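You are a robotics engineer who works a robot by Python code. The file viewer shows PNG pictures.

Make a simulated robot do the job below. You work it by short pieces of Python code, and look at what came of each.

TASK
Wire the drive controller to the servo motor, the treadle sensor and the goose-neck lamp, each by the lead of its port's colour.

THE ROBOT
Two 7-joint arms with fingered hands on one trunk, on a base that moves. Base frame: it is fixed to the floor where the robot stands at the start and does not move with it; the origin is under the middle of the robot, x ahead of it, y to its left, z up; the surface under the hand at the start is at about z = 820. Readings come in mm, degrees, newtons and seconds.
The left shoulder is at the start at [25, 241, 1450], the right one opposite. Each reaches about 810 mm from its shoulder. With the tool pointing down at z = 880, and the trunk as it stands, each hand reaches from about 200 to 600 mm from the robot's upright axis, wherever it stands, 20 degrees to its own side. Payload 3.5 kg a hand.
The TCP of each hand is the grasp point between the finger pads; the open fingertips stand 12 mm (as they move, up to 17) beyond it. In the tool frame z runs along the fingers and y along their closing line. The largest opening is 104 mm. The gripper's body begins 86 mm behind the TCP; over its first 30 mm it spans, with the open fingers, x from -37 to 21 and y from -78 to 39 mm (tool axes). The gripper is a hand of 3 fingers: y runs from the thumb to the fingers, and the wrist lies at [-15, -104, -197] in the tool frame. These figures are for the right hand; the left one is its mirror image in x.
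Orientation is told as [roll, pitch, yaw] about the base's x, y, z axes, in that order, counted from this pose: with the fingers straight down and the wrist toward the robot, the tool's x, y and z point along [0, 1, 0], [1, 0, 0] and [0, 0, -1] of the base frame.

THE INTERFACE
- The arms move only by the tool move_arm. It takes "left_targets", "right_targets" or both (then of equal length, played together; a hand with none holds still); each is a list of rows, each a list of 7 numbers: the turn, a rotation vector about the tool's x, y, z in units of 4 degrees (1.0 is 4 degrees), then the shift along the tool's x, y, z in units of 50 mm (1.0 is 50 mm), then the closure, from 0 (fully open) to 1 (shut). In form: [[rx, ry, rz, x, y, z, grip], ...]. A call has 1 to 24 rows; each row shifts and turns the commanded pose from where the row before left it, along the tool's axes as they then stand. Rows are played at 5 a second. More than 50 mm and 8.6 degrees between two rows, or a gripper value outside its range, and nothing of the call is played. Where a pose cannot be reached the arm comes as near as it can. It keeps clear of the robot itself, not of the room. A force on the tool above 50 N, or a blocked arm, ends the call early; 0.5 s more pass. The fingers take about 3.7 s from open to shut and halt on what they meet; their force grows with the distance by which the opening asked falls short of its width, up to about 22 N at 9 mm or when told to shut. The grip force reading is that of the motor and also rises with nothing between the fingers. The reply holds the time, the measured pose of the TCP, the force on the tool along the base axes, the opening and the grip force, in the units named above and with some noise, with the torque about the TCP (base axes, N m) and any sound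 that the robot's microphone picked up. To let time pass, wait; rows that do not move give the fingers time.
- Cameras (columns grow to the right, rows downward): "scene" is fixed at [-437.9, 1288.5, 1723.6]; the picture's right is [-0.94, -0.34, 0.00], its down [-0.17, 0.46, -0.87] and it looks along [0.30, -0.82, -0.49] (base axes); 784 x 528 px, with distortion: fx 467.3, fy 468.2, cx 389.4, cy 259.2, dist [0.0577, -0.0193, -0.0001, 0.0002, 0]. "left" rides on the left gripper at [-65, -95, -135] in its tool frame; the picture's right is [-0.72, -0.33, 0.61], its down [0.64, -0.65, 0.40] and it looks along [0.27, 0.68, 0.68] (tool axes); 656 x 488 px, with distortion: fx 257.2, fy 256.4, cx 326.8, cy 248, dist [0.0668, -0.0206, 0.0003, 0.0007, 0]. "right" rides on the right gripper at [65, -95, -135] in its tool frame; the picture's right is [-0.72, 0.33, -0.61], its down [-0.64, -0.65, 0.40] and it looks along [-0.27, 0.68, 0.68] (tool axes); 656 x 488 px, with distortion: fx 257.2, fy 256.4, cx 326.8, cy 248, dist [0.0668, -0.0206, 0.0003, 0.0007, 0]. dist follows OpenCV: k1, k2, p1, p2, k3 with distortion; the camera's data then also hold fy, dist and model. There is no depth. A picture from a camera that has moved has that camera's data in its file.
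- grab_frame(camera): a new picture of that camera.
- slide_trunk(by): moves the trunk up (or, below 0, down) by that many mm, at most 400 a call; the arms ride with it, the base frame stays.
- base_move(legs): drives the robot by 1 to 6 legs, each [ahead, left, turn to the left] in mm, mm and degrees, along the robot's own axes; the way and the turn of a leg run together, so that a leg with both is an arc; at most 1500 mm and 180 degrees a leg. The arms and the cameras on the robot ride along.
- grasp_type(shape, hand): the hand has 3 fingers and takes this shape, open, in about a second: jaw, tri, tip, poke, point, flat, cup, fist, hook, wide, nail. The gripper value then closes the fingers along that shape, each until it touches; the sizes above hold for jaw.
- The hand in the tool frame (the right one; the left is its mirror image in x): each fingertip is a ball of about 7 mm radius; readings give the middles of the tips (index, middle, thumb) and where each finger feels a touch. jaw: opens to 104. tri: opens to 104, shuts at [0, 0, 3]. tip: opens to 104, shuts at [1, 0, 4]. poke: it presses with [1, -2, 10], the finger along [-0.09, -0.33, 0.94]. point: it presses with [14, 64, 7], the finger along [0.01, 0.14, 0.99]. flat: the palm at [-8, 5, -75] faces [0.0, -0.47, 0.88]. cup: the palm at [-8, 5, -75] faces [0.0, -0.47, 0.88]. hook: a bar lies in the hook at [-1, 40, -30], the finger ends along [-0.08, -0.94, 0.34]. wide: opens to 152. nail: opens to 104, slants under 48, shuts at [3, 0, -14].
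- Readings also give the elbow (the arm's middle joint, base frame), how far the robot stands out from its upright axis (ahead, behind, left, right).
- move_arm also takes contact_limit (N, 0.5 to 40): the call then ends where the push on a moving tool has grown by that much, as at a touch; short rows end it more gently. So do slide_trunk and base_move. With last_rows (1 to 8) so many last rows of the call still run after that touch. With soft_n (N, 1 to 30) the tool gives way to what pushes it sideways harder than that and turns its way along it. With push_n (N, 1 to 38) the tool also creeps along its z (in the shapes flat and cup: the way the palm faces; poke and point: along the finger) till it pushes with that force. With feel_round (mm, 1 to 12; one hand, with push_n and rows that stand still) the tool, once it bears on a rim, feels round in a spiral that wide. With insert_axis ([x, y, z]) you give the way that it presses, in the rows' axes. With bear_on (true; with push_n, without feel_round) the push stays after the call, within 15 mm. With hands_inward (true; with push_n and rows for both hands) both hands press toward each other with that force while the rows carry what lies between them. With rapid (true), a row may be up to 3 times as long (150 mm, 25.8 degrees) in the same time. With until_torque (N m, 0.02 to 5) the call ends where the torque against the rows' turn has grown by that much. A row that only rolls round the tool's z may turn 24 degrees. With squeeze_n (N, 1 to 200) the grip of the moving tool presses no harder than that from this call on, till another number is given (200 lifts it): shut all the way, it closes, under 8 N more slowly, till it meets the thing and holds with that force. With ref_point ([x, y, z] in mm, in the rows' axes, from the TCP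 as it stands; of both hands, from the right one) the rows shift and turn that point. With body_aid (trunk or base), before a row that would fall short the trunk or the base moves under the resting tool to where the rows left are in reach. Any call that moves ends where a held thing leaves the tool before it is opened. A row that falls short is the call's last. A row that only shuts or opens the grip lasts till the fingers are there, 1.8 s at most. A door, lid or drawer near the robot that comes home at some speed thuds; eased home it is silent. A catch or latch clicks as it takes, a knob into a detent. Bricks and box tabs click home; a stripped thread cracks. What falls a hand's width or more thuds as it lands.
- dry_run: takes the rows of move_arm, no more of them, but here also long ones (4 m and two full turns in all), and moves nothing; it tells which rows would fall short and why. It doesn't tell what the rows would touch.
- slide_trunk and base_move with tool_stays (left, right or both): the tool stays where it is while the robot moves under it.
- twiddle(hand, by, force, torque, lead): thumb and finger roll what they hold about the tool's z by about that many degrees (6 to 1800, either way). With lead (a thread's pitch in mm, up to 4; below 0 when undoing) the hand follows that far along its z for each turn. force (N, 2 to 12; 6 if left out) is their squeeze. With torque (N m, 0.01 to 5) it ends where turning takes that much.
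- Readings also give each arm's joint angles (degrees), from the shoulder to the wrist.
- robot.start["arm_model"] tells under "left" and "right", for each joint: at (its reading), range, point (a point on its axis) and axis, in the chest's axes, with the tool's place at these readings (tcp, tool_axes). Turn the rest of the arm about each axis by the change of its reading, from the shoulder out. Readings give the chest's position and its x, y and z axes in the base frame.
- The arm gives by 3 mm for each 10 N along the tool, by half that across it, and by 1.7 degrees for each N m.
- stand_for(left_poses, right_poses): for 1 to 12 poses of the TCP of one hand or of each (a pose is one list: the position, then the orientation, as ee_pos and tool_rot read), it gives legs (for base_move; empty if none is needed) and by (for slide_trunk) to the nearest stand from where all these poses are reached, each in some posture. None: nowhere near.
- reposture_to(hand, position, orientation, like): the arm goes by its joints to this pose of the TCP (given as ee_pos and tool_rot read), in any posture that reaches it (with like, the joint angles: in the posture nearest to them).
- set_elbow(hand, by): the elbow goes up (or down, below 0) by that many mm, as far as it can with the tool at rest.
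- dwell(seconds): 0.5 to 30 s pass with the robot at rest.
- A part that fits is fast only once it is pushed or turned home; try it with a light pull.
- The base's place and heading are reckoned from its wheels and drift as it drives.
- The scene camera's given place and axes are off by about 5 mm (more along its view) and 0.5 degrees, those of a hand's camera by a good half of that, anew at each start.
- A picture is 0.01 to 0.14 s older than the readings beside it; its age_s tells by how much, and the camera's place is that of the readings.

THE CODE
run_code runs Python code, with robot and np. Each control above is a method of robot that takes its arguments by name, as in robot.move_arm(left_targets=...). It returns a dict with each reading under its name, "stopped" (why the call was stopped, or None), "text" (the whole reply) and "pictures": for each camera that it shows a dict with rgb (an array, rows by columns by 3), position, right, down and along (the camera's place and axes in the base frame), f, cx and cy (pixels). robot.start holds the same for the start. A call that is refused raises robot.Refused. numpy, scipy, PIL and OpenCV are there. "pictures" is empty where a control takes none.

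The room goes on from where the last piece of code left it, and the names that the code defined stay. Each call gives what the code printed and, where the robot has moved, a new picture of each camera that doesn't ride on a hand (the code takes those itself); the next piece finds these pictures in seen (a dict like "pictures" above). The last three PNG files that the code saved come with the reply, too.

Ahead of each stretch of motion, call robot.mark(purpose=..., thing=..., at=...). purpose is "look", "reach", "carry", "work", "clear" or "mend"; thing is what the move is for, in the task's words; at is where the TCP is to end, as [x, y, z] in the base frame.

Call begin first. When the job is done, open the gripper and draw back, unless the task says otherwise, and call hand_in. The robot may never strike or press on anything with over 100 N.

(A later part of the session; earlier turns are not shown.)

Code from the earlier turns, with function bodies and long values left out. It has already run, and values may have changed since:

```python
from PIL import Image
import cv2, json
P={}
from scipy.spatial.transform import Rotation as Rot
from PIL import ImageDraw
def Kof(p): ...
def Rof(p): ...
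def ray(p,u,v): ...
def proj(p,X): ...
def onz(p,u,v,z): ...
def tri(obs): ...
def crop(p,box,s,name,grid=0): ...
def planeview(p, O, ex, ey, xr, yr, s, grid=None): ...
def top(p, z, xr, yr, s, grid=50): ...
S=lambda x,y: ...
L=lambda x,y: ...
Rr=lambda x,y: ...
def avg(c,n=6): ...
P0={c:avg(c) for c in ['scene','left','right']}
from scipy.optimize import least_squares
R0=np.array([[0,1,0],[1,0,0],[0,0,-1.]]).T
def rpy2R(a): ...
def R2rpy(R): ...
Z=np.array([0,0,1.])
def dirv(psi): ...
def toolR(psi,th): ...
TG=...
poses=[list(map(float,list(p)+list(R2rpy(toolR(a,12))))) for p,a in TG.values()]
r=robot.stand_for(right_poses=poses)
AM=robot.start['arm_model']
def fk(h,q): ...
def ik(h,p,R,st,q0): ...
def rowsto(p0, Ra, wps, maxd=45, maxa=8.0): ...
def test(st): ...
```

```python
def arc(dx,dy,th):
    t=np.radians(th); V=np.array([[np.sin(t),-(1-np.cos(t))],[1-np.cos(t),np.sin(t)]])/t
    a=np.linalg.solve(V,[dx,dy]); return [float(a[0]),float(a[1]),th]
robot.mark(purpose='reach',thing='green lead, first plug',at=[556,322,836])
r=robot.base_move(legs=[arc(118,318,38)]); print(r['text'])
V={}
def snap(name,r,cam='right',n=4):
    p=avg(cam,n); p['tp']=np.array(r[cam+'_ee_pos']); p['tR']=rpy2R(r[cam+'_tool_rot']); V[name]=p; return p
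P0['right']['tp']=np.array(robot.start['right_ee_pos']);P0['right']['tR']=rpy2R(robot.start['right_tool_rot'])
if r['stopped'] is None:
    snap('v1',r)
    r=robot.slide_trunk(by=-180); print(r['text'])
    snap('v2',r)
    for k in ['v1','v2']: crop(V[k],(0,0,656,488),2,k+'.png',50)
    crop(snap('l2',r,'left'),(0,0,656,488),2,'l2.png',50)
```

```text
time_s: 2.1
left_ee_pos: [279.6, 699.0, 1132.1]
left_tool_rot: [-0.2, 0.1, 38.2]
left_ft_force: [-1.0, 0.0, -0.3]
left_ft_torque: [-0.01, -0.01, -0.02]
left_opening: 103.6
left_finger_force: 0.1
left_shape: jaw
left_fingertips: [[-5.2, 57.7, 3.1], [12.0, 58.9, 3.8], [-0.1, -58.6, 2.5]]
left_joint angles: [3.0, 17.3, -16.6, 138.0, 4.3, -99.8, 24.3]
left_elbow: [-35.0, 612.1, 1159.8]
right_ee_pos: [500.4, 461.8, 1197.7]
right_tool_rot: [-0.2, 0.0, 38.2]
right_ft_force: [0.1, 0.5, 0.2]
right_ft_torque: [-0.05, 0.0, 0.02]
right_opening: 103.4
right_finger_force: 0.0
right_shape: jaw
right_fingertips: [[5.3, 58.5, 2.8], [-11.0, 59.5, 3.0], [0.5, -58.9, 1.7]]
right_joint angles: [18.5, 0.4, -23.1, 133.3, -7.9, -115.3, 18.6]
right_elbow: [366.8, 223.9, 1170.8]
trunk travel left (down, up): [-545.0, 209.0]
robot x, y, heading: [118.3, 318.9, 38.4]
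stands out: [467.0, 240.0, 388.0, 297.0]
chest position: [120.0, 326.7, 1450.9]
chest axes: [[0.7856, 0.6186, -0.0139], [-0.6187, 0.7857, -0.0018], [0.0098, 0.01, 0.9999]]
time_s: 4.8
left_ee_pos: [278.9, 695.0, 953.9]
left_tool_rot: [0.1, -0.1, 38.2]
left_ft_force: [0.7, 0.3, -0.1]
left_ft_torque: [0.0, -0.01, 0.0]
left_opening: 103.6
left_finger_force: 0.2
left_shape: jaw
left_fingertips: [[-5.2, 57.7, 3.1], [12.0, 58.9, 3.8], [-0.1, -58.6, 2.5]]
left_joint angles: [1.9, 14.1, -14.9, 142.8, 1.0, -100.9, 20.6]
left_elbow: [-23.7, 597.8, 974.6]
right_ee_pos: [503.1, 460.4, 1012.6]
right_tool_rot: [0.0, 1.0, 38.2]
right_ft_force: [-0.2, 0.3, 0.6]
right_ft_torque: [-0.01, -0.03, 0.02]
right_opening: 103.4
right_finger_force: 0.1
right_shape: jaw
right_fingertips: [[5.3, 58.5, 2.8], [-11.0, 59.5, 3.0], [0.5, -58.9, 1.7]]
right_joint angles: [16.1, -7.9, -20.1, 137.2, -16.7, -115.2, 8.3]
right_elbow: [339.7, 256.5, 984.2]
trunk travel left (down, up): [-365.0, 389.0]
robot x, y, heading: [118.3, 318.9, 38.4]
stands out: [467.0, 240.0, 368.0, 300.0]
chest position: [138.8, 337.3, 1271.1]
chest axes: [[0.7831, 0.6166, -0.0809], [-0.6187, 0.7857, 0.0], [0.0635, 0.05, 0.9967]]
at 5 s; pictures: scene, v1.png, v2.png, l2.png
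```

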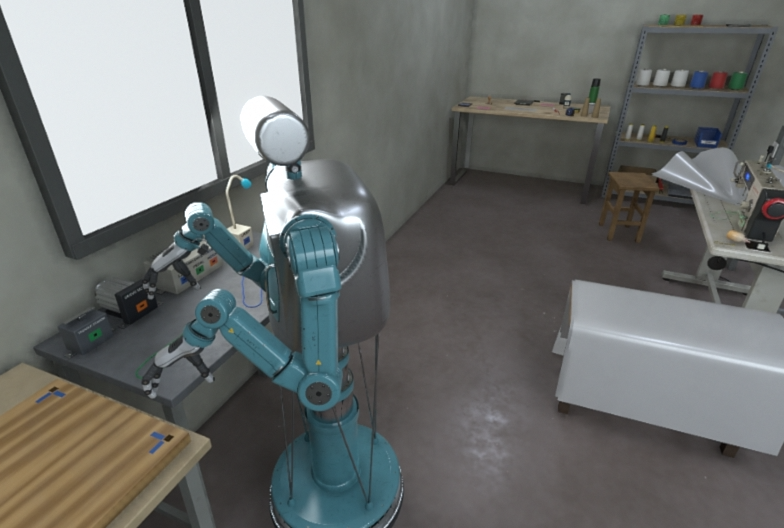

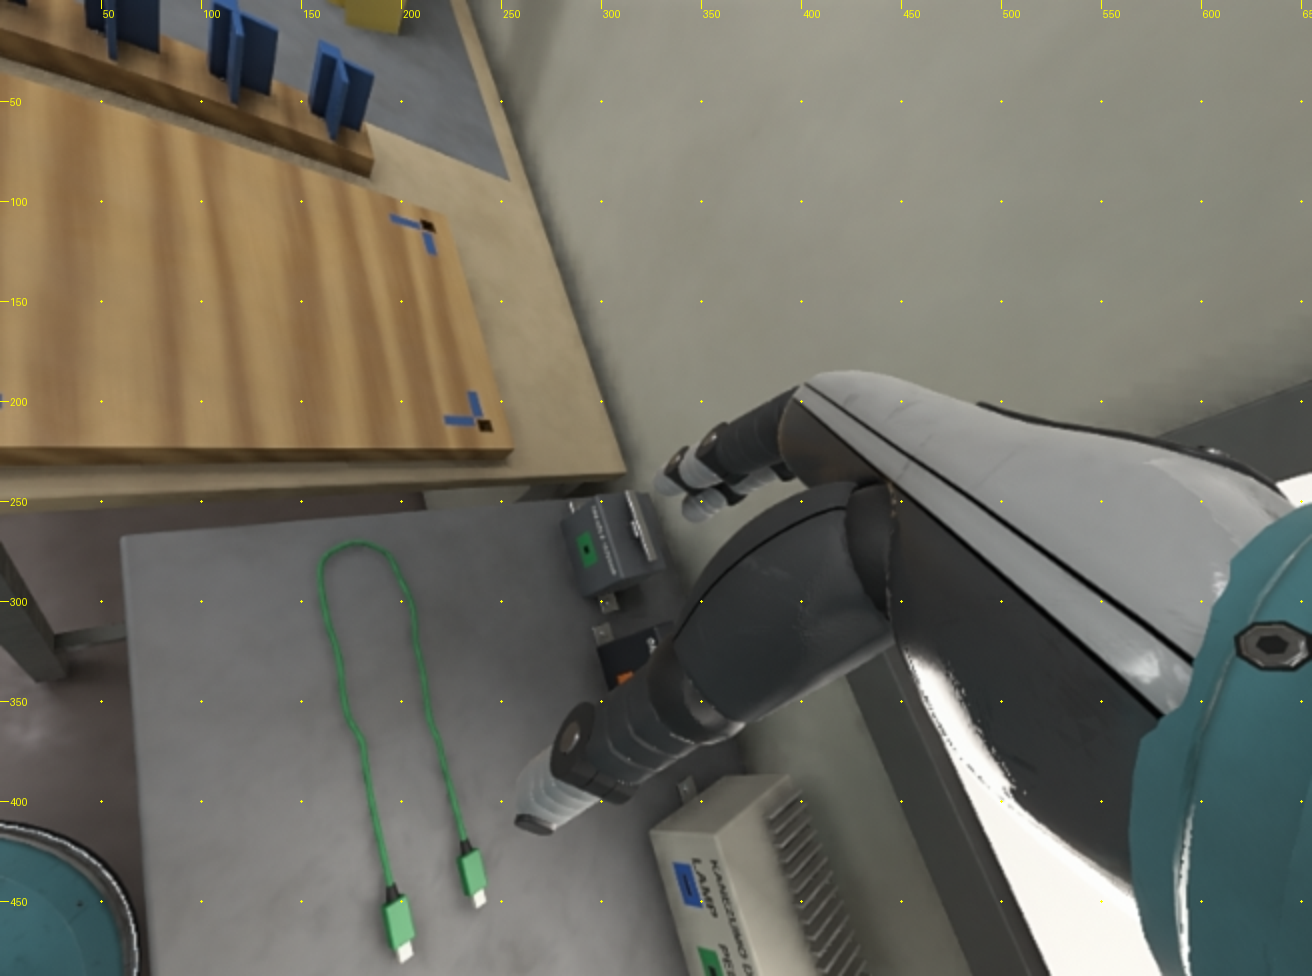

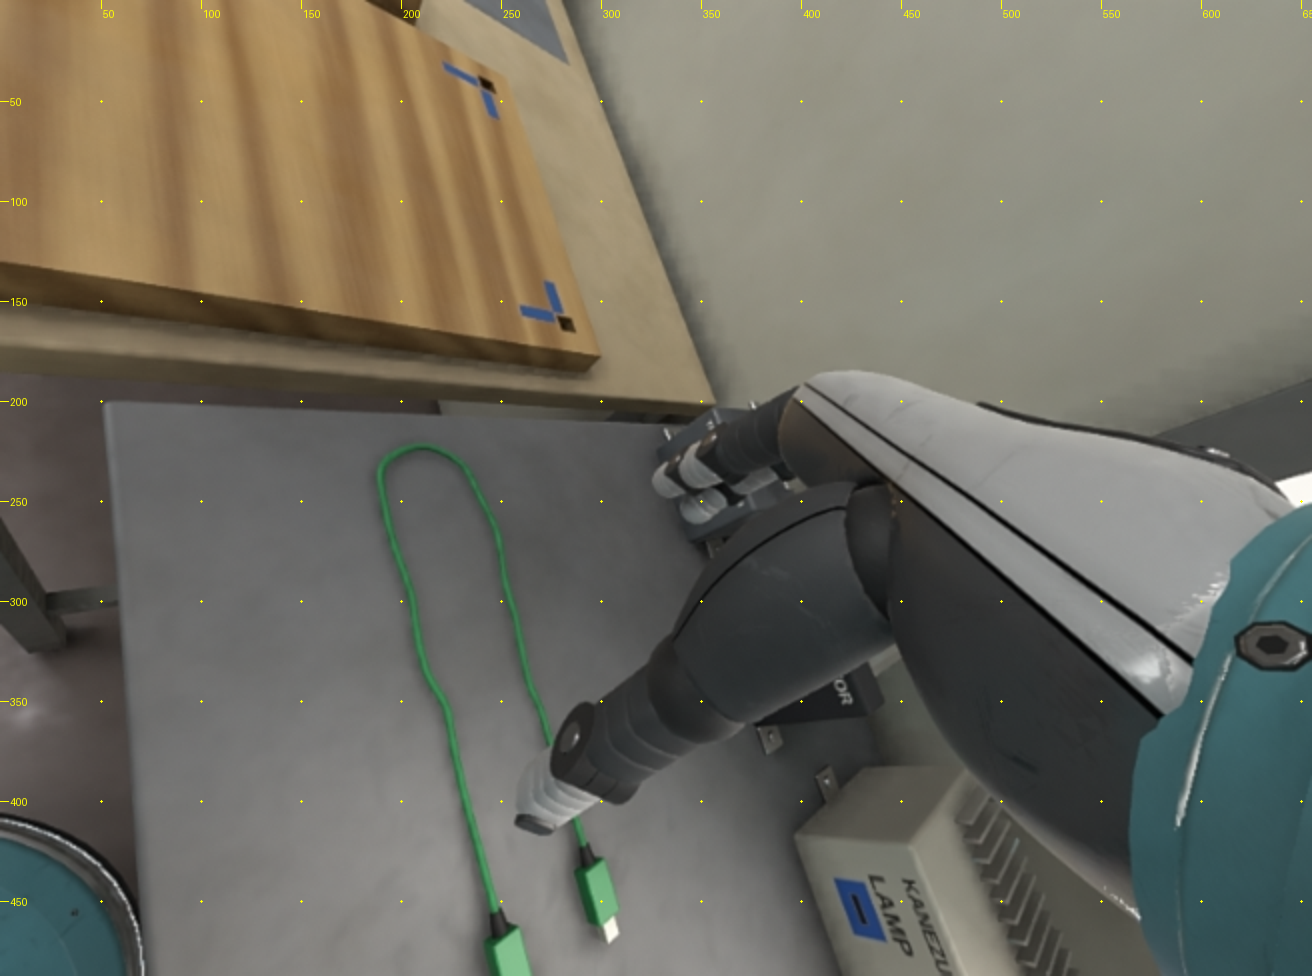

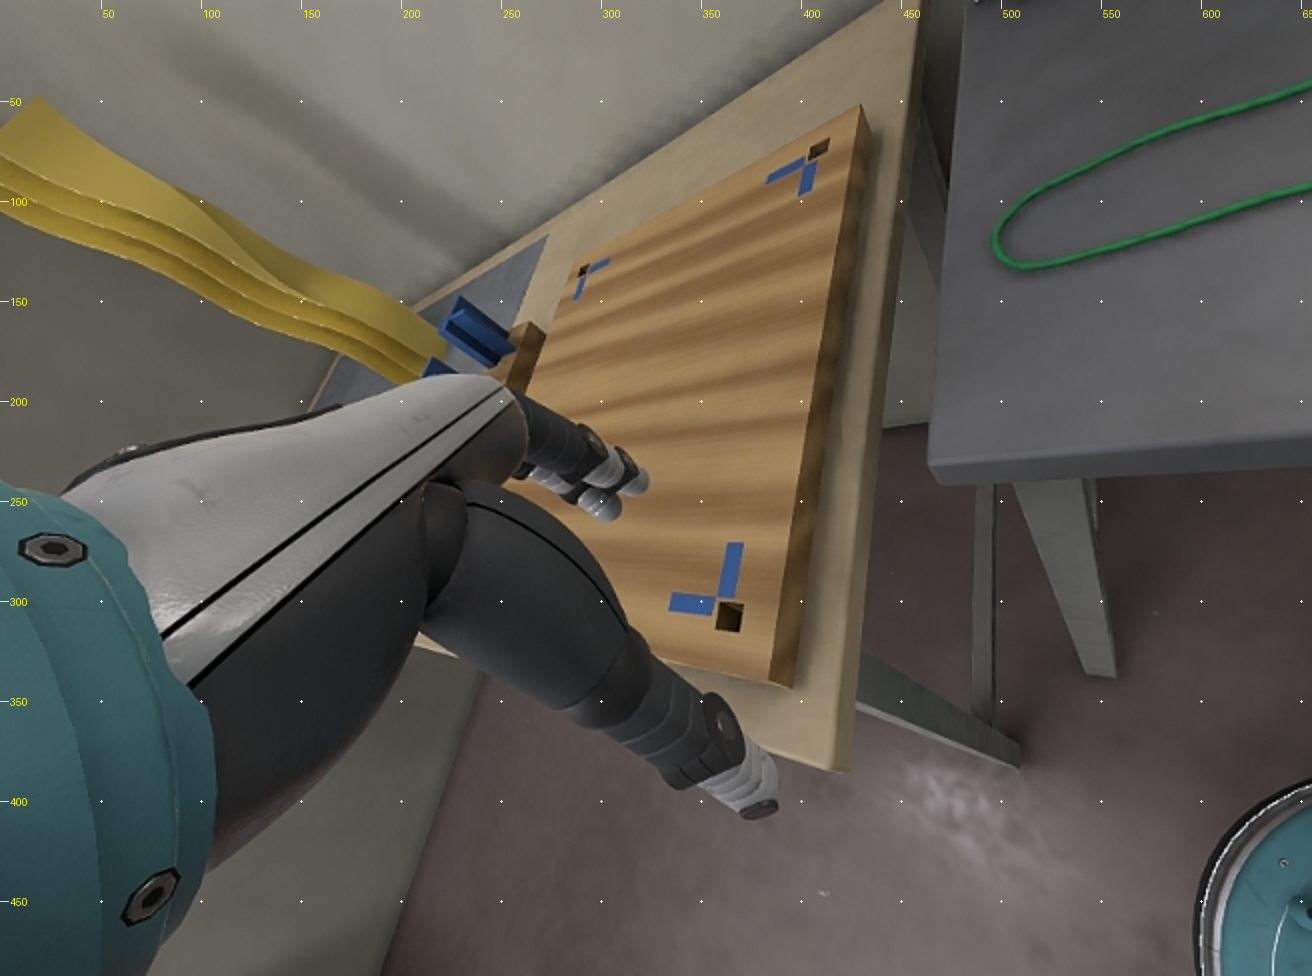

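```python
def H(k,x,y): return (V[k],x/2-.5,y/2-.5)
print('cb',tri([H('v1',686,884),H('v2',860,910)]))
print('corner',tri([H('v1',123,537),H('v2',107,403)]))
print('hole',tri([H('v1',485,426),H('v2',566,324),H('l2',819,149)]),tri([H('v1',427,226),H('v2',487,85)]))
print('g1 rear',tri([H('v1',467,848),H('v2',588,857)]))
for k in ['v1','v2']:
    p=V[k]; print(p['tR'].T@(p['position']-p['tp']),(Rof(p)@p['tR']).round(4).tolist())
p=P0['right']; print(p['tR'].T@(p['position']-p['tp']),(Rof(p)@p['tR']).round(4).tolist())
def hcat(ims,name):
    W=sum(i.width for i in ims);Hh=max(i.height for i in ims); o=Image.new('RGB',(W,Hh)); x=0
    for i in ims: o.paste(i,(x,0)); x+=i.width
    o.save(name)
hcat([top(p,835,(470,590),(280,360),6,10) for p in (V['v1'],V['v2'],P0['left'])],'a.png')
```

```text
cb (array([708.35, 221.04, 873.49]), [0.9, 0.9])
corner (array([386.77, 654.42, 808.65]), [0.7, 0.7])
hole (array([683.4 , 728.01, 832.17]), [2.0, 1.2, 1.8]) (array([ 699.15, 1018.73,  833.42]), [1.9, 1.9])
g1 rear (array([543.11, 344.22, 846.92]), [0.6, 0.6])
[  65.7   -93.63 -135.23] [[-0.7197, 0.3276, -0.6121], [-0.6403, -0.654, 0.4029], [-0.2683, 0.6819, 0.6804]]
[  64.87  -96.17 -137.04] [[-0.7188, 0.3262, -0.6139], [-0.6412, -0.6524, 0.4041], [-0.2686, 0.6841, 0.6781]]
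[  66.24  -95.2  -135.58] [[-0.717, 0.3269, -0.6157], [-0.6425, -0.6525, 0.4018], [-0.2704, 0.6837, 0.6779]]
at 5 s; pictures: a.png
```

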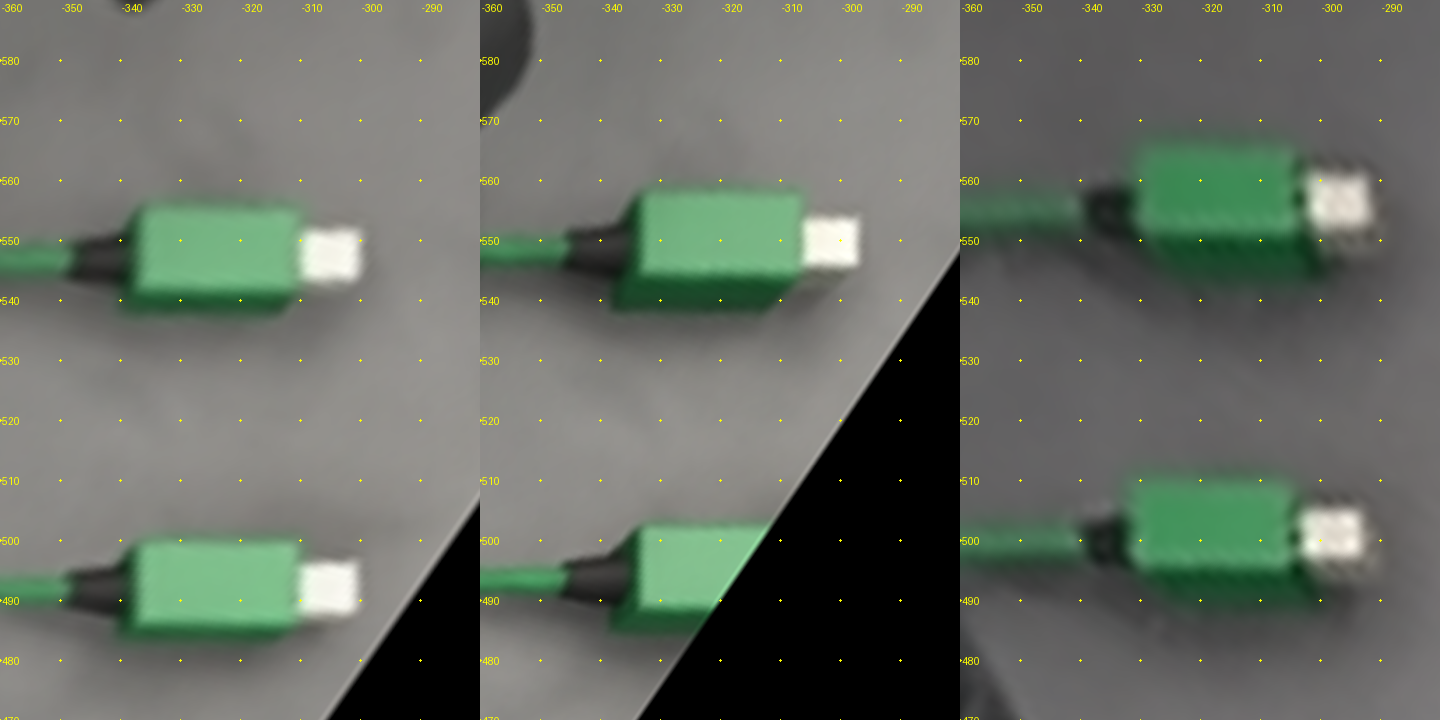

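```python
from scipy.interpolate import PchipInterpolator
LAST=r
def cur(): return np.array(LAST['right_ee_pos']),rpy2R(LAST['right_tool_rot'])
def show(r):
    print('t',r['time_s'],'stop',r['stopped'],'pos',r['right_ee_pos'],'rot',r['right_tool_rot'],'F',r['right_ft_force'],'T',r['right_ft_torque'],'open',r['right_opening'],'ff',r['right_finger_force'])
    for l in r['text'].split('\n'):
        if not l.startswith(('left_','time_s','right_ee','right_tool','right_ft_force:','right_ft_torque:','right_open','right_finger_f','right_shape','trunk tr','stands','chest axes')): print('    ',l)
def play(rows,**kw):
    global LAST
    LAST=robot.move_arm(right_targets=rows,**kw); show(LAST); return LAST
def path(wps,g,n,start=None):
    p0,Ra=cur() if start is None else start
    ps=np.array([p0]+[w[0] for w in wps],float)
    rv=np.array([np.zeros(3)]+[Rot.from_matrix(w[1]@Ra.T).as_rotvec() for w in wps])
    seg=np.maximum(np.linalg.norm(np.diff(ps,axis=0),axis=1)/45,np.degrees(np.linalg.norm(np.diff(rv,axis=0),axis=1))/8)+1e-6
    s=np.r_[0,np.cumsum(seg)]; s/=s[-1]
    f=PchipInterpolator(s,np.c_[ps,rv]); u=np.arange(1,n+1)/n; u=0.45*u+0.55*(3*u*u-2*u**3)
    X=f(u)
    return rowsto(p0,Ra,[(x[:3],Rot.from_rotvec(x[3:]).as_matrix()@Ra,g) for x in X],49.5,8.5)
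print(robot.grab_frame(camera='right').keys())
Rg=toolR(-89.3,10); pg=np.array([551,326,875.])
rows=path([([545,340,925],toolR(-86,9)),(pg,Rg)],0.66,12)
d=robot.dry_run(right_targets=rows); print(d['text'],len(rows),R2rpy(Rg))
if 'every row' in d['text']:
    r=play(rows); p=snap('v3',r); print(p['tR'].T@(p['position']-p['tp']),(Rof(p)@p['tR']).round(4).tolist())
    crop(p,(0,0,656,488),2,'a.png',50)
    hcat([top(p,835,(470,590),(280,360),6,10) for p in (V['v2'],V['v3'])],'b.png')
```

```text
dict_keys(['stopped', 'text', 'taken', 'pictures'])
right hand would fall short: row 1, 2 (row 1: the arm would meet the robot's body; short by 10.0 mm and 3.0 degrees; another posture of the arm reaches the last pose; with body_aid the robot looks for a place from which the rows are in reach)
right fingertips at the last pose, as now bent (base frame): [[609.0, 332.0, 871.0], [610.0, 316.0, 873.0], [492.0, 325.0, 873.0]] 12 [-10.    0.    0.7]
at 5 s; pictures: scene
```

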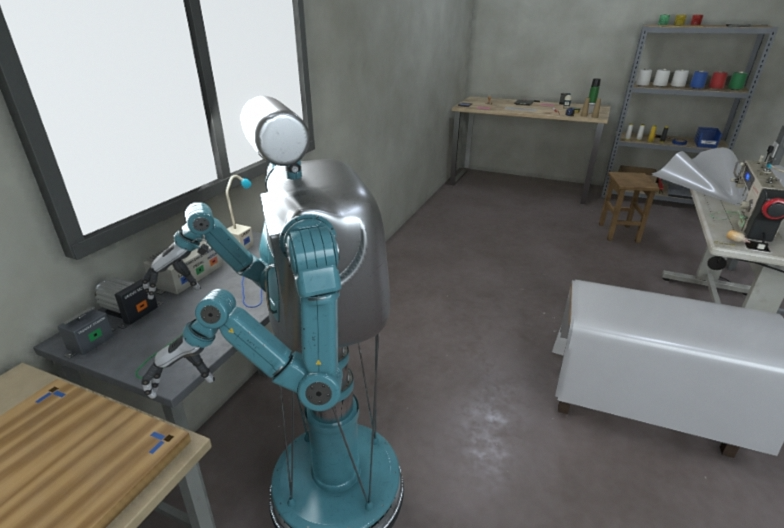

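```python
for w1 in [([525,420,985],toolR(-56,1)),([535,430,985],toolR(-54,0)),([530,440,980],toolR(-53,0)),([535,410,1000],toolR(-56,0))]:
    rows=path([w1,([549,338,920],toolR(-85,9)),(pg,Rg)],0.66,12)
    d=robot.dry_run(right_targets=rows); print(d['text'],len(rows))
    if 'every row' in d['text']: break
if 'every row' in d['text']:
    r=play(rows); p=snap('v3',r); print(p['tR'].T@(p['position']-p['tp']),(Rof(p)@p['tR']).round(4).tolist())
    crop(p,(0,0,656,488),2,'a.png',50)
    hcat([top(p,835,(470,590),(280,360),6,10) for p in (V['v2'],V['v3'])],'b.png')
```

```text
every row is in reach
right fingertips at the last pose, as now bent (base frame): [[609.0, 332.0, 871.0], [610.0, 316.0, 873.0], [492.0, 325.0, 873.0]] 12
t 7.6 stop None pos [552.3, 326.7, 874.4] rot [-10.2, -0.1, 0.9] F [-0.3, 0.4, -0.1] T [0.01, -0.02, -0.02] open 35.8 ff 0.0
     right_fingertips: [[6.3, 24.3, 3.0], [-10.9, 25.6, 3.9], [-0.1, -25.6, 2.7]]
     right_joint angles: [-3.3, 10.9, -18.9, 128.1, -29.2, -102.0, 45.2]
     right_elbow: [322.4, 115.4, 969.4]
     right joints allow a turn about the tool's z of: [40.0, -280.0]
     robot x, y, heading: [118.3, 318.9, 38.4]
     chest position: [139.2, 337.6, 1270.9]
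[  63.08  -95.45 -134.56] [[-0.7193, 0.325, -0.6139], [-0.6407, -0.652, 0.4055], [-0.2685, 0.685, 0.6772]]
at 8 s; pictures: scene, a.png, b.png
```

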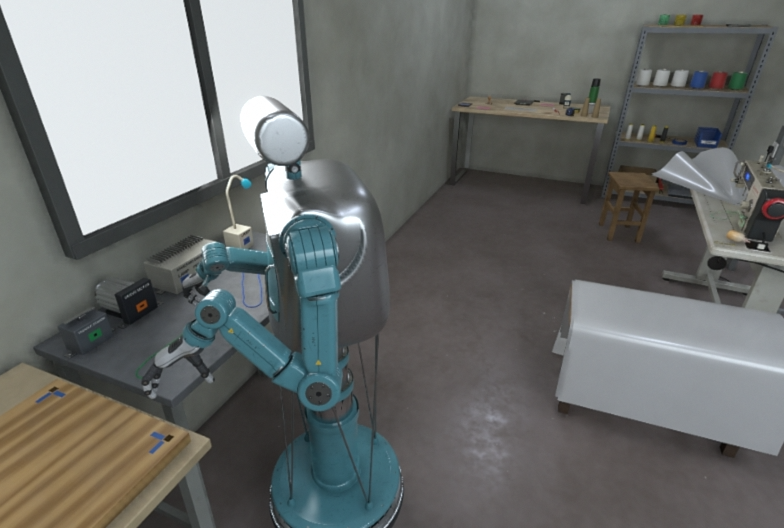

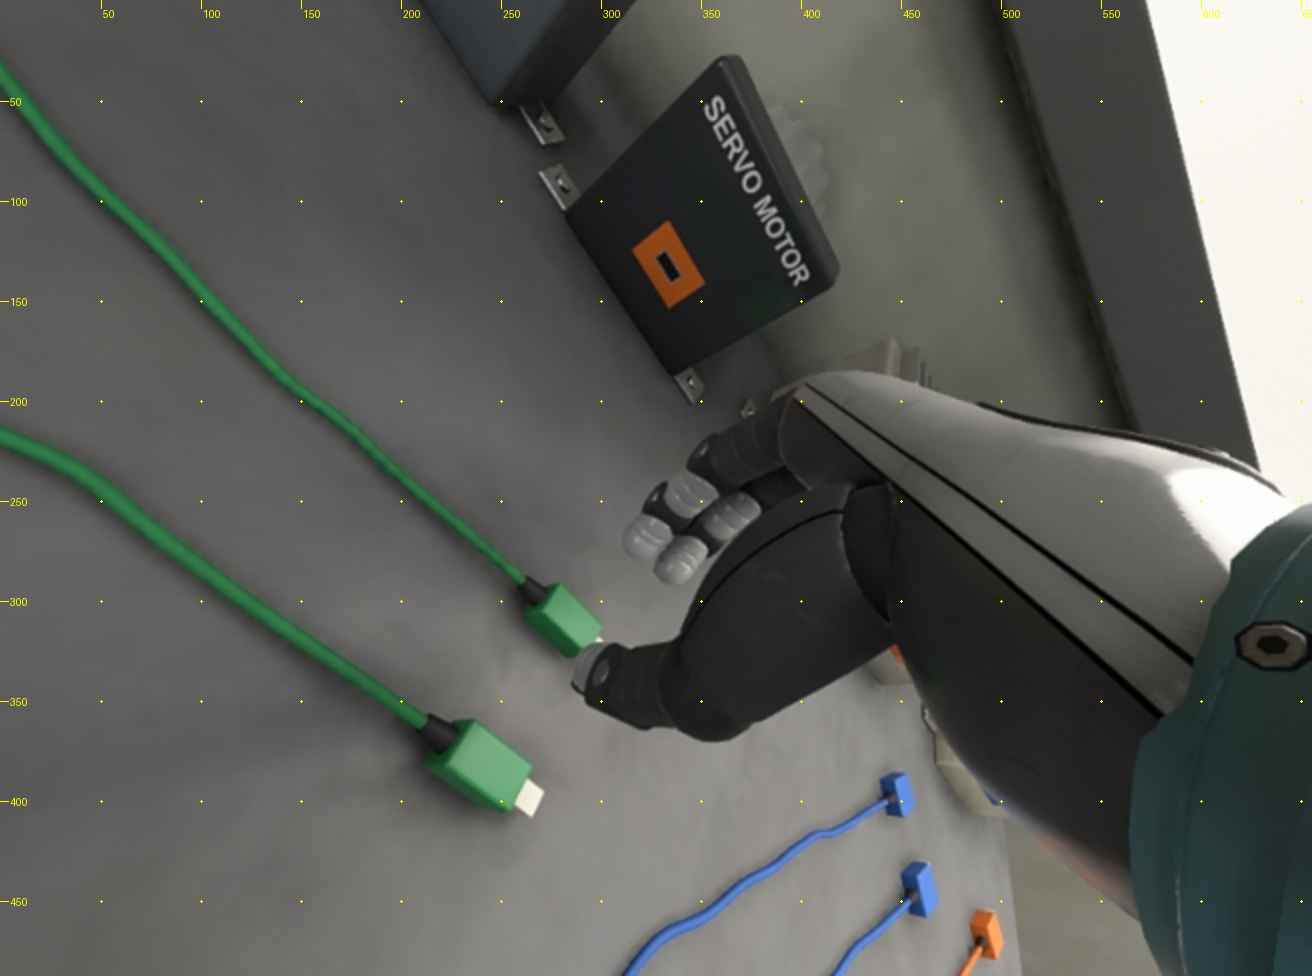

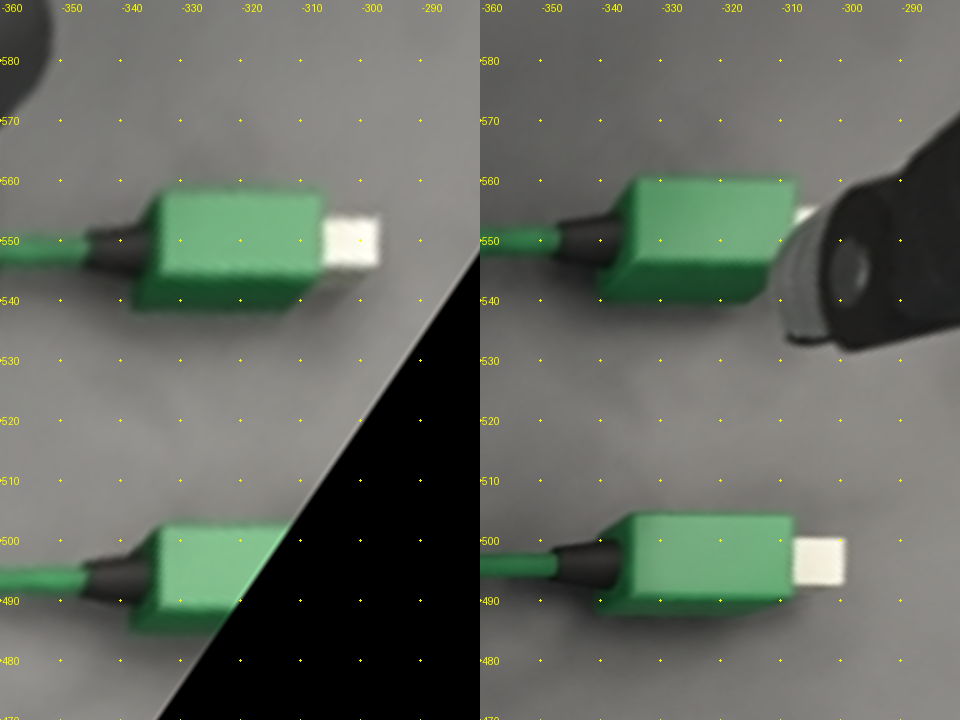

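```python
print(r['pictures'].keys())
for k in r['pictures']: print(k,r['pictures'][k]['position'])
print(V['v3']['position'])
r2=robot.dwell(seconds=0.5); show(r2); LAST=r2
p=snap('v3b',r2); print(p['position'],p['tR'].T@(p['position']-p['tp']),(Rof(p)@p['tR']).round(4).tolist())
def overlay(p,box,s,lines=(),circles=(),name='a.png',grid=10):
    im=crop(p,box,s,None,grid); d=ImageDraw.Draw(im)
    T=lambda X:(proj(p,X)-np.array(box[:2])+.5)*s
    for a,b in lines:
        u=T(np.linspace(a,b,6)); d.line([tuple(x) for x in u],fill='red')
    for c,rad in circles:
        v=c-p['position']; v/=np.linalg.norm(v); e1=np.cross(v,Z); e1/=np.linalg.norm(e1); e2=np.cross(v,e1)
        t=np.linspace(0,2*np.pi,40)[:,None]; d.line([tuple(x) for x in T(c+rad*(np.cos(t)*e1+np.sin(t)*e2))],fill='cyan')
    if name: im.save(name)
    return im
overlay(p,(200,240,370,420),6,circles=[(p['tp']+p['tR']@np.array(t),7) for t in r2['right_fingertips']])
```

```text
dict_keys([])
[455.3 411.1 995.5]
t 8.1 stop None pos [552.1, 326.7, 874.6] rot [-10.2, -0.1, 0.9] F [0.4, 0.0, -0.2] T [0.0, 0.0, -0.01] open 35.8 ff 0.1
     right_mean force: [0.28, 0.05, 0.28]
     right_fingertips: [[6.3, 24.3, 3.0], [-10.9, 25.6, 3.9], [-0.1, -25.6, 2.7]]
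     right_joint angles: [-3.3, 10.9, -18.9, 128.2, -29.1, -102.0, 45.1]
     right_elbow: [322.4, 115.4, 969.4]
     robot x, y, heading: [118.3, 318.9, 38.4]
     chest position: [139.1, 337.6, 1270.9]
[455.  410.9 995.8] [  62.87  -95.55 -134.63] [[-0.7192, 0.3256, -0.6137], [-0.6412, -0.6512, 0.4059], [-0.2675, 0.6855, 0.6772]]
at 8 s; pictures: scene, a.png
```

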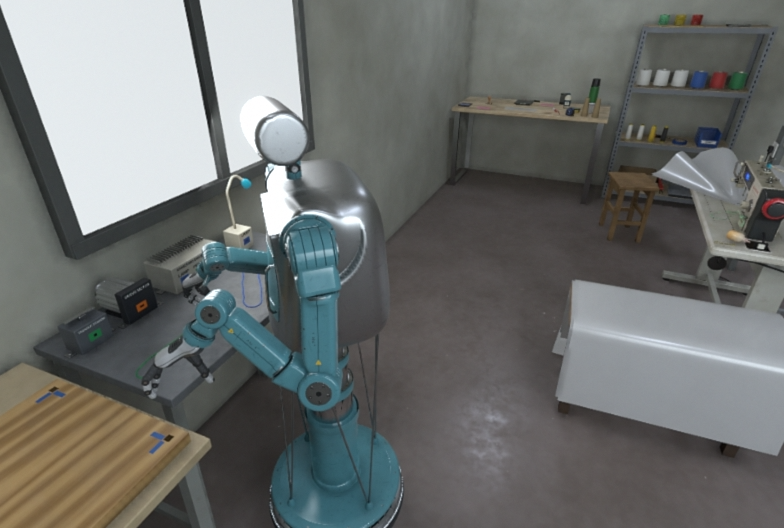

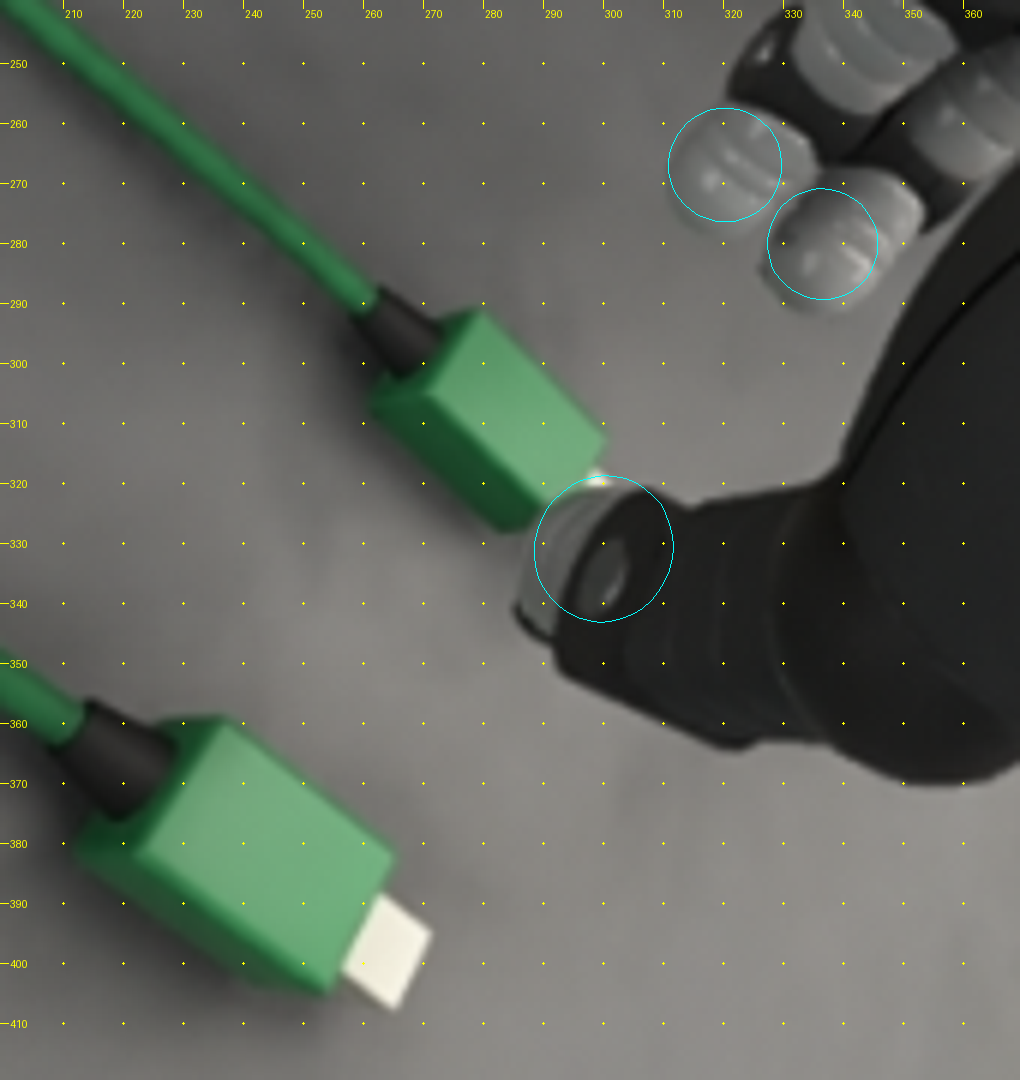

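```python
from scipy.ndimage import map_coordinates, gaussian_filter
from matplotlib.path import Path as MPath
```

```text
Traceback (most recent call last):
  File "code11", line 3, in <module>
    from matplotlib.path import Path as MPath
ModuleNotFoundError: No module named 'matplotlib'
at 8 s; pictures: none, as the robot has not moved
```

```python
from scipy.ndimage import map_coordinates, gaussian_filter
import time
rod=lambda v:cv2.Rodrigues(np.radians(np.array(v,float)))[0]
Q={};PRI={}
def par(k,v,s):
    Q[k]=np.array(v,float); PRI[k]=(np.array(v,float),np.ones(len(v))*np.array(s,float))
par('cam',np.zeros(6),[2,2,2,.4,.4,.4])
par('tz',[820],2); par('patch',[40,28],4); par('yaw',[-3.8],2)
par('dim_g',[27,14,16,10,8.5,7.5],2); par('hole_g',[9.5,8.5],2); par('hole_b',[18,5],2); par('hole_o',[15,7],2)
par('P_cb',[715,218,865],10);par('P_cg',[711,148,865],10);par('P_co',[706,78,865],10);par('P_motor',[729,396,865],10);par('P_treadle',[739,552,865],10);par('P_lamp',[697,-110,865],10)
COL={'cb':'b','cg':'g','co':'o','motor':'o','treadle':'g','lamp':'b'}
par('T_g1',[554,321,-90],10);par('T_g2',[498,321,-90],10)
CN=np.array([65,-95,-135.]); RN=np.array([[-0.7188,0.3262,-0.6139],[-0.6412,-0.6524,0.4041],[-0.2686,0.6841,0.6781]]); U_,_,Vt_=np.linalg.svd(RN); RN=U_@Vt_
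MODE='cam'
def handpose(k,Q):
    p=V[k]
    if MODE=='cam':
        if 'Rc' not in p: p['Rc']=Rof(p)
        R=p['Rc'].T@RN; t=p['position']-R@CN
    else: R=p['tR']; t=p['tp']
    if 'V_'+k in Q:
        e=Q['V_'+k]; t=t+e[:3]; R=rod(e[3:])@R
    return t,R
def camof(k,Q):
    t,R=handpose(k,Q); p=dict(V[k]); Rc=RN@rod(Q['cam'][3:]).T@R.T
    p['position']=t+R@(CN+Q['cam'][:3]); p['right'],p['down'],p['along']=Rc; return p
def rect(c,e1,e2,w,h):
    cs=[c+e1*w/2*a+e2*h/2*b for a,b in [(-1,-1),(1,-1),(1,1),(-1,1)]]; return [(cs[i],cs[(i+1)%4]) for i in range(4)]
BE=[]
for ax in range(3):
    o=[i for i in range(3) if i!=ax]
    for s1 in (-1,1):
        for s2 in (-1,1):
            n1=np.eye(3)[o[0]]*s1;n2=np.eye(3)[o[1]]*s2; BE.append((n1+n2-np.eye(3)[ax],n1+n2+np.eye(3)[ax],n1,n2))
BE=np.array(BE)
def plugpose(o,k,Q):
    col=o[2]
    if o[0]=='T':
        v=Q[o]; return np.array([v[0],v[1],Q['tz'][0]+Q['dim_'+col][2]/2]),rod([0,0,v[2]])
    if o[0]=='H':
        t,R=handpose(k,Q); c,Rp=inhand(o,Q); return t+R@c,R@Rp
    if o[0]=='F':
        v=Q[o]; return v[:3],rod([0,0,v[5]])@rod([0,v[4],0])@rod([v[3],0,0])
def inhand(o,Q):
    v=Q[o]; return v[:3],toolR(0,10).T@rod(v[3:])
def segs(o,k,Q,cpos=None):
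    if o[0]=='P':
        l=dirv(Q['yaw'][0]+90); s=rect(Q[o],l,Z,*Q['patch'])+rect(Q[o],l,Z,*Q['hole_'+COL[o[2:]]])
        return np.array(s),np.ones(8,bool)
    c,R=plugpose(o,k,Q); d=Q['dim_'+o[2]]; out=[];vis=[]
    for j,(cc,hs) in enumerate(((np.zeros(3),d[:3]/2),(np.array([d[0]/2+d[3]/2,0,0]),d[3:6]/2))):
        s=(cc+BE[:,:2]*hs)@R.T+c; out.append(s)
        if cpos is not None:
            v=(cpos-s[:,0])@R; ok=((v*BE[:,2]).sum(1)>0)|((v*BE[:,3]).sum(1)>0)
            if j==1: ok&=~((BE[:,0,0]<0)&(BE[:,1,0]<0))
            vis.append(ok)
    return np.concatenate(out),(np.concatenate(vis) if vis else None)
def hitbox(o,X,c,R,hs):
    a=(o-c)@R; b=(X-c)@R; d=b-a
    t1=(-hs-a)/d;t2=(hs-a)/d; tn=np.minimum(t1,t2).max(); tf=np.maximum(t1,t2).min()
    return tn<tf and tn<1
MASK={}
def measure(o,k,Q,sr=2.5,thr=4):
    p=camof(k,Q)
    if 'sm' not in V[k]: V[k]['sm']=gaussian_filter(V[k]['rgb'].astype(float),(0.5,0.5,0))
    im=V[k]['sm']; S_,vis=segs(o,k,Q,p['position']); M=[]
    ts=np.arange(-sr-.5,sr+.51,0.125)
    for i,(a,b) in enumerate(S_):
        if not vis[i]: continue
        ua,ub=proj(p,np.array([a,b])); Ln=np.linalg.norm(ub-ua)
        if Ln<4 or min(ua.min(),ub.min())<-500: continue
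        tg=(ub-ua)/Ln; nn=np.array([-tg[1],tg[0]]); m=max(1,int((Ln-3)/2))
        for f in (np.arange(m)+.5)/m*(Ln-3)/Ln+1.5/Ln:
            X=a+(b-a)*f; u=proj(p,X)
            if not(4<u[0]<651 and 4<u[1]<483): continue
            if any(cv2.pointPolygonTest(np.array(pl,np.float32),(float(u[0]),float(u[1])),True)>-1.5 for pl in MASK.get(k,[])): continue
            if o[0]!='P' and i>=12:
                c,R=plugpose(o,k,Q)
                if hitbox(p['position'],X,c,R,Q['dim_'+o[2]][:3]/2+.8): continue
            pts=u+ts[:,None,None]*nn+np.array([-.8,0,.8])[None,:,None]*tg
            pr=np.stack([map_coordinates(im[...,ch],[pts[...,1],pts[...,0]],order=1).mean(1) for ch in range(3)],1)
            g=np.linalg.norm(pr[8:]-pr[:-8],axis=1); tt=ts[4:-4]
            j=np.argmax(g*np.exp(-.5*(tt/sr)**2))
            while 0<j<len(g)-1 and max(g[j-1],g[j+1])>g[j]: j+=1 if g[j+1]>g[j-1] else -1
            if j in (0,len(g)-1) or g[j]<thr: continue
            w=np.clip(g-0.7*g[j],0,None)*(abs(tt-tt[j])<1.2); t0=(w*tt).sum()/w.sum()
            M.append((i,f,*(u+t0*nn),*nn,min(1,g[j]/20)))
    return np.array(M)
def fit(obs,free,srs=(3,2,1.5),verbose=True):
    global MEAS
    for sr in srs:
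        MEAS={ok:measure(*ok,Q,sr) for ok in obs}; MEAS={a:b for a,b in MEAS.items() if len(b)}
        x0=np.concatenate([Q[k] for k in free]); idx=np.cumsum([0]+[len(Q[k]) for k in free])
        def unp(x):
            q=dict(Q); q.update({k:x[idx[i]:idx[i+1]].copy() for i,k in enumerate(free)}); return q
        cache={}
        def one(o,k,q):
            dep=[o,'cam','V_'+k,'tz','patch','yaw','hole_'+COL.get(o[2:],''),'dim_'+o[2]]
            key=(o,k,b''.join(q[d].tobytes() for d in dep if d in q))
            if key not in cache:
                M=MEAS[(o,k)]; s=segs(o,k,q)[0][M[:,0].astype(int)]; X=s[:,0]+(s[:,1]-s[:,0])*M[:,1:2]
                cache[key]=((proj(camof(k,q),X)-M[:,2:4])*M[:,4:6]).sum(1)
            return cache[key]
        def res(x):
            q=unp(x); e=np.concatenate([one(*ok,q)*M[:,6]/0.3 for ok,M in MEAS.items()])
            e=np.sign(e)*np.sqrt(2*np.log1p(e*e/2))
            return np.concatenate([e]+[(q[k]-PRI[k][0])/PRI[k][1] for k in free]+[f(q) for f in EXTRA])
        s=least_squares(res,x0,diff_step=None,max_nfev=25); Q.update(unp(s.x))
    sd=np.sqrt(np.diag(np.linalg.inv(s.jac.T@s.jac)))
    if verbose:
        print('cost',round(s.cost,1),'n',len(s.fun))
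        for i,k in enumerate(free):
            if verbose>1 or not k.startswith('V_'): print(' ',k,Q[k],'+-',sd[idx[i]:idx[i+1]])
        print(' ',{a+'@'+b:(len(M),round(float(np.median(abs(one(a,b,Q)))),2)) for (a,b),M in MEAS.items()})
EXTRA=[]
def view(o,k,s=8,half=28,name=None):
    p=camof(k,Q); S_,vis=segs(o,k,Q,p['position']); c=proj(p,S_.reshape(-1,3).mean(0)).round().astype(int)
    box=(c[0]-half,c[1]-half,c[0]+half,c[1]+half)
    im=overlay(p,box,s,lines=S_[vis],name=None); ImageDraw.Draw(im).text((30,im.height-15),o+' '+k,fill='white')
    if name: im.save(name)
    return im
def sheet(obs,name,s=6,half=28,nc=4):
    ims=[view(o,k,s,half) for o,k in obs]; w=ims[0].width
    o=Image.new('RGB',(w*min(nc,len(ims)),w*((len(ims)+nc-1)//nc)))
    for i,m in enumerate(ims): o.paste(m,(i%nc*w,i//nc*w))
    o.save(name)
for k in ['v1','v2','v3']: par('V_'+k,np.zeros(6),[.7,.7,.7,.1,.1,.1])
MASK['v3']=[[(284,340),(290,322),(300,317),(340,318),(340,370),(290,355)]]
OBS=[('T_g1','v1'),('T_g1','v2'),('T_g1','v3'),('T_g2','v1'),('T_g2','v2'),('T_g2','v3'),('P_cb','v1'),('P_cb','v2'),('P_motor','v3'),('P_treadle','v1')]
Q['cam'][3:]=RN[0]*0.45
fit(OBS,['cam','tz','patch','yaw','dim_g','hole_g','hole_b','hole_o','T_g1','T_g2','P_cb','P_motor','P_treadle','V_v1','V_v2','V_v3'],srs=(4,3,2,1.5),verbose=2)
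sheet(OBS,'a.png')
```

```text
cost 79.6 n 529
  cam [-0.07  0.05  0.85 -0.18 -0.61 -0.06] +- [1.42 1.43 1.5  0.17 0.16 0.32]
  tz [820.85] +- [1.51]
  patch [35.84 26.  ] +- [0.26 0.19]
  yaw [-3.03] +- [0.54]
  dim_g [27.03 13.33 14.12 10.33  7.99  8.94] +- [0.15 0.07 0.17 0.19 0.11 0.46]
  hole_g [9.5  8.56] +- [2.   1.32]
  hole_b [18.   4.6] +- [2.   0.31]
  hole_o [14.34  6.26] +- [0.43 0.23]
  T_g1 [554.28 318.58 -90.3 ] +- [1.57 1.65 0.42]
  T_g2 [498.15 318.91 -90.64] +- [1.46 1.52 0.37]
  P_cb [726.37 208.77 861.87] +- [2.12 2.39 1.99]
  P_motor [731.24 389.46 864.19] +- [2.5  2.4  1.82]
  P_treadle [738.33 547.36 868.86] +- [5.29 2.89 6.65]
  V_v1 [ 0.13 -0.57  0.32 -0.09 -0.02  0.03] +- [0.61 0.61 0.66 0.09 0.09 0.07]
  V_v2 [-0.04  0.7  -0.68  0.09  0.05 -0.01] +- [0.55 0.56 0.57 0.09 0.09 0.07]
  V_v3 [-0.16 -0.01  0.25 -0.06 -0.04 -0.01] +- [0.64 0.64 0.61 0.09 0.09 0.09]
  {'T_g1@v1': (34, 0.07), 'T_g1@v2': (58, 0.12), 'T_g1@v3': (53, 0.1), 'T_g2@v1': (33, 0.1), 'T_g2@v2': (33, 0.07), 'T_g2@v3': (101, 0.19), 'P_cb@v1': (31, 0.12), 'P_cb@v2': (52, 0.06), 'P_motor@v3': (62, 0.04), 'P_treadle@v1': (17, 0.1)}
at 8 s; pictures: a.png
```

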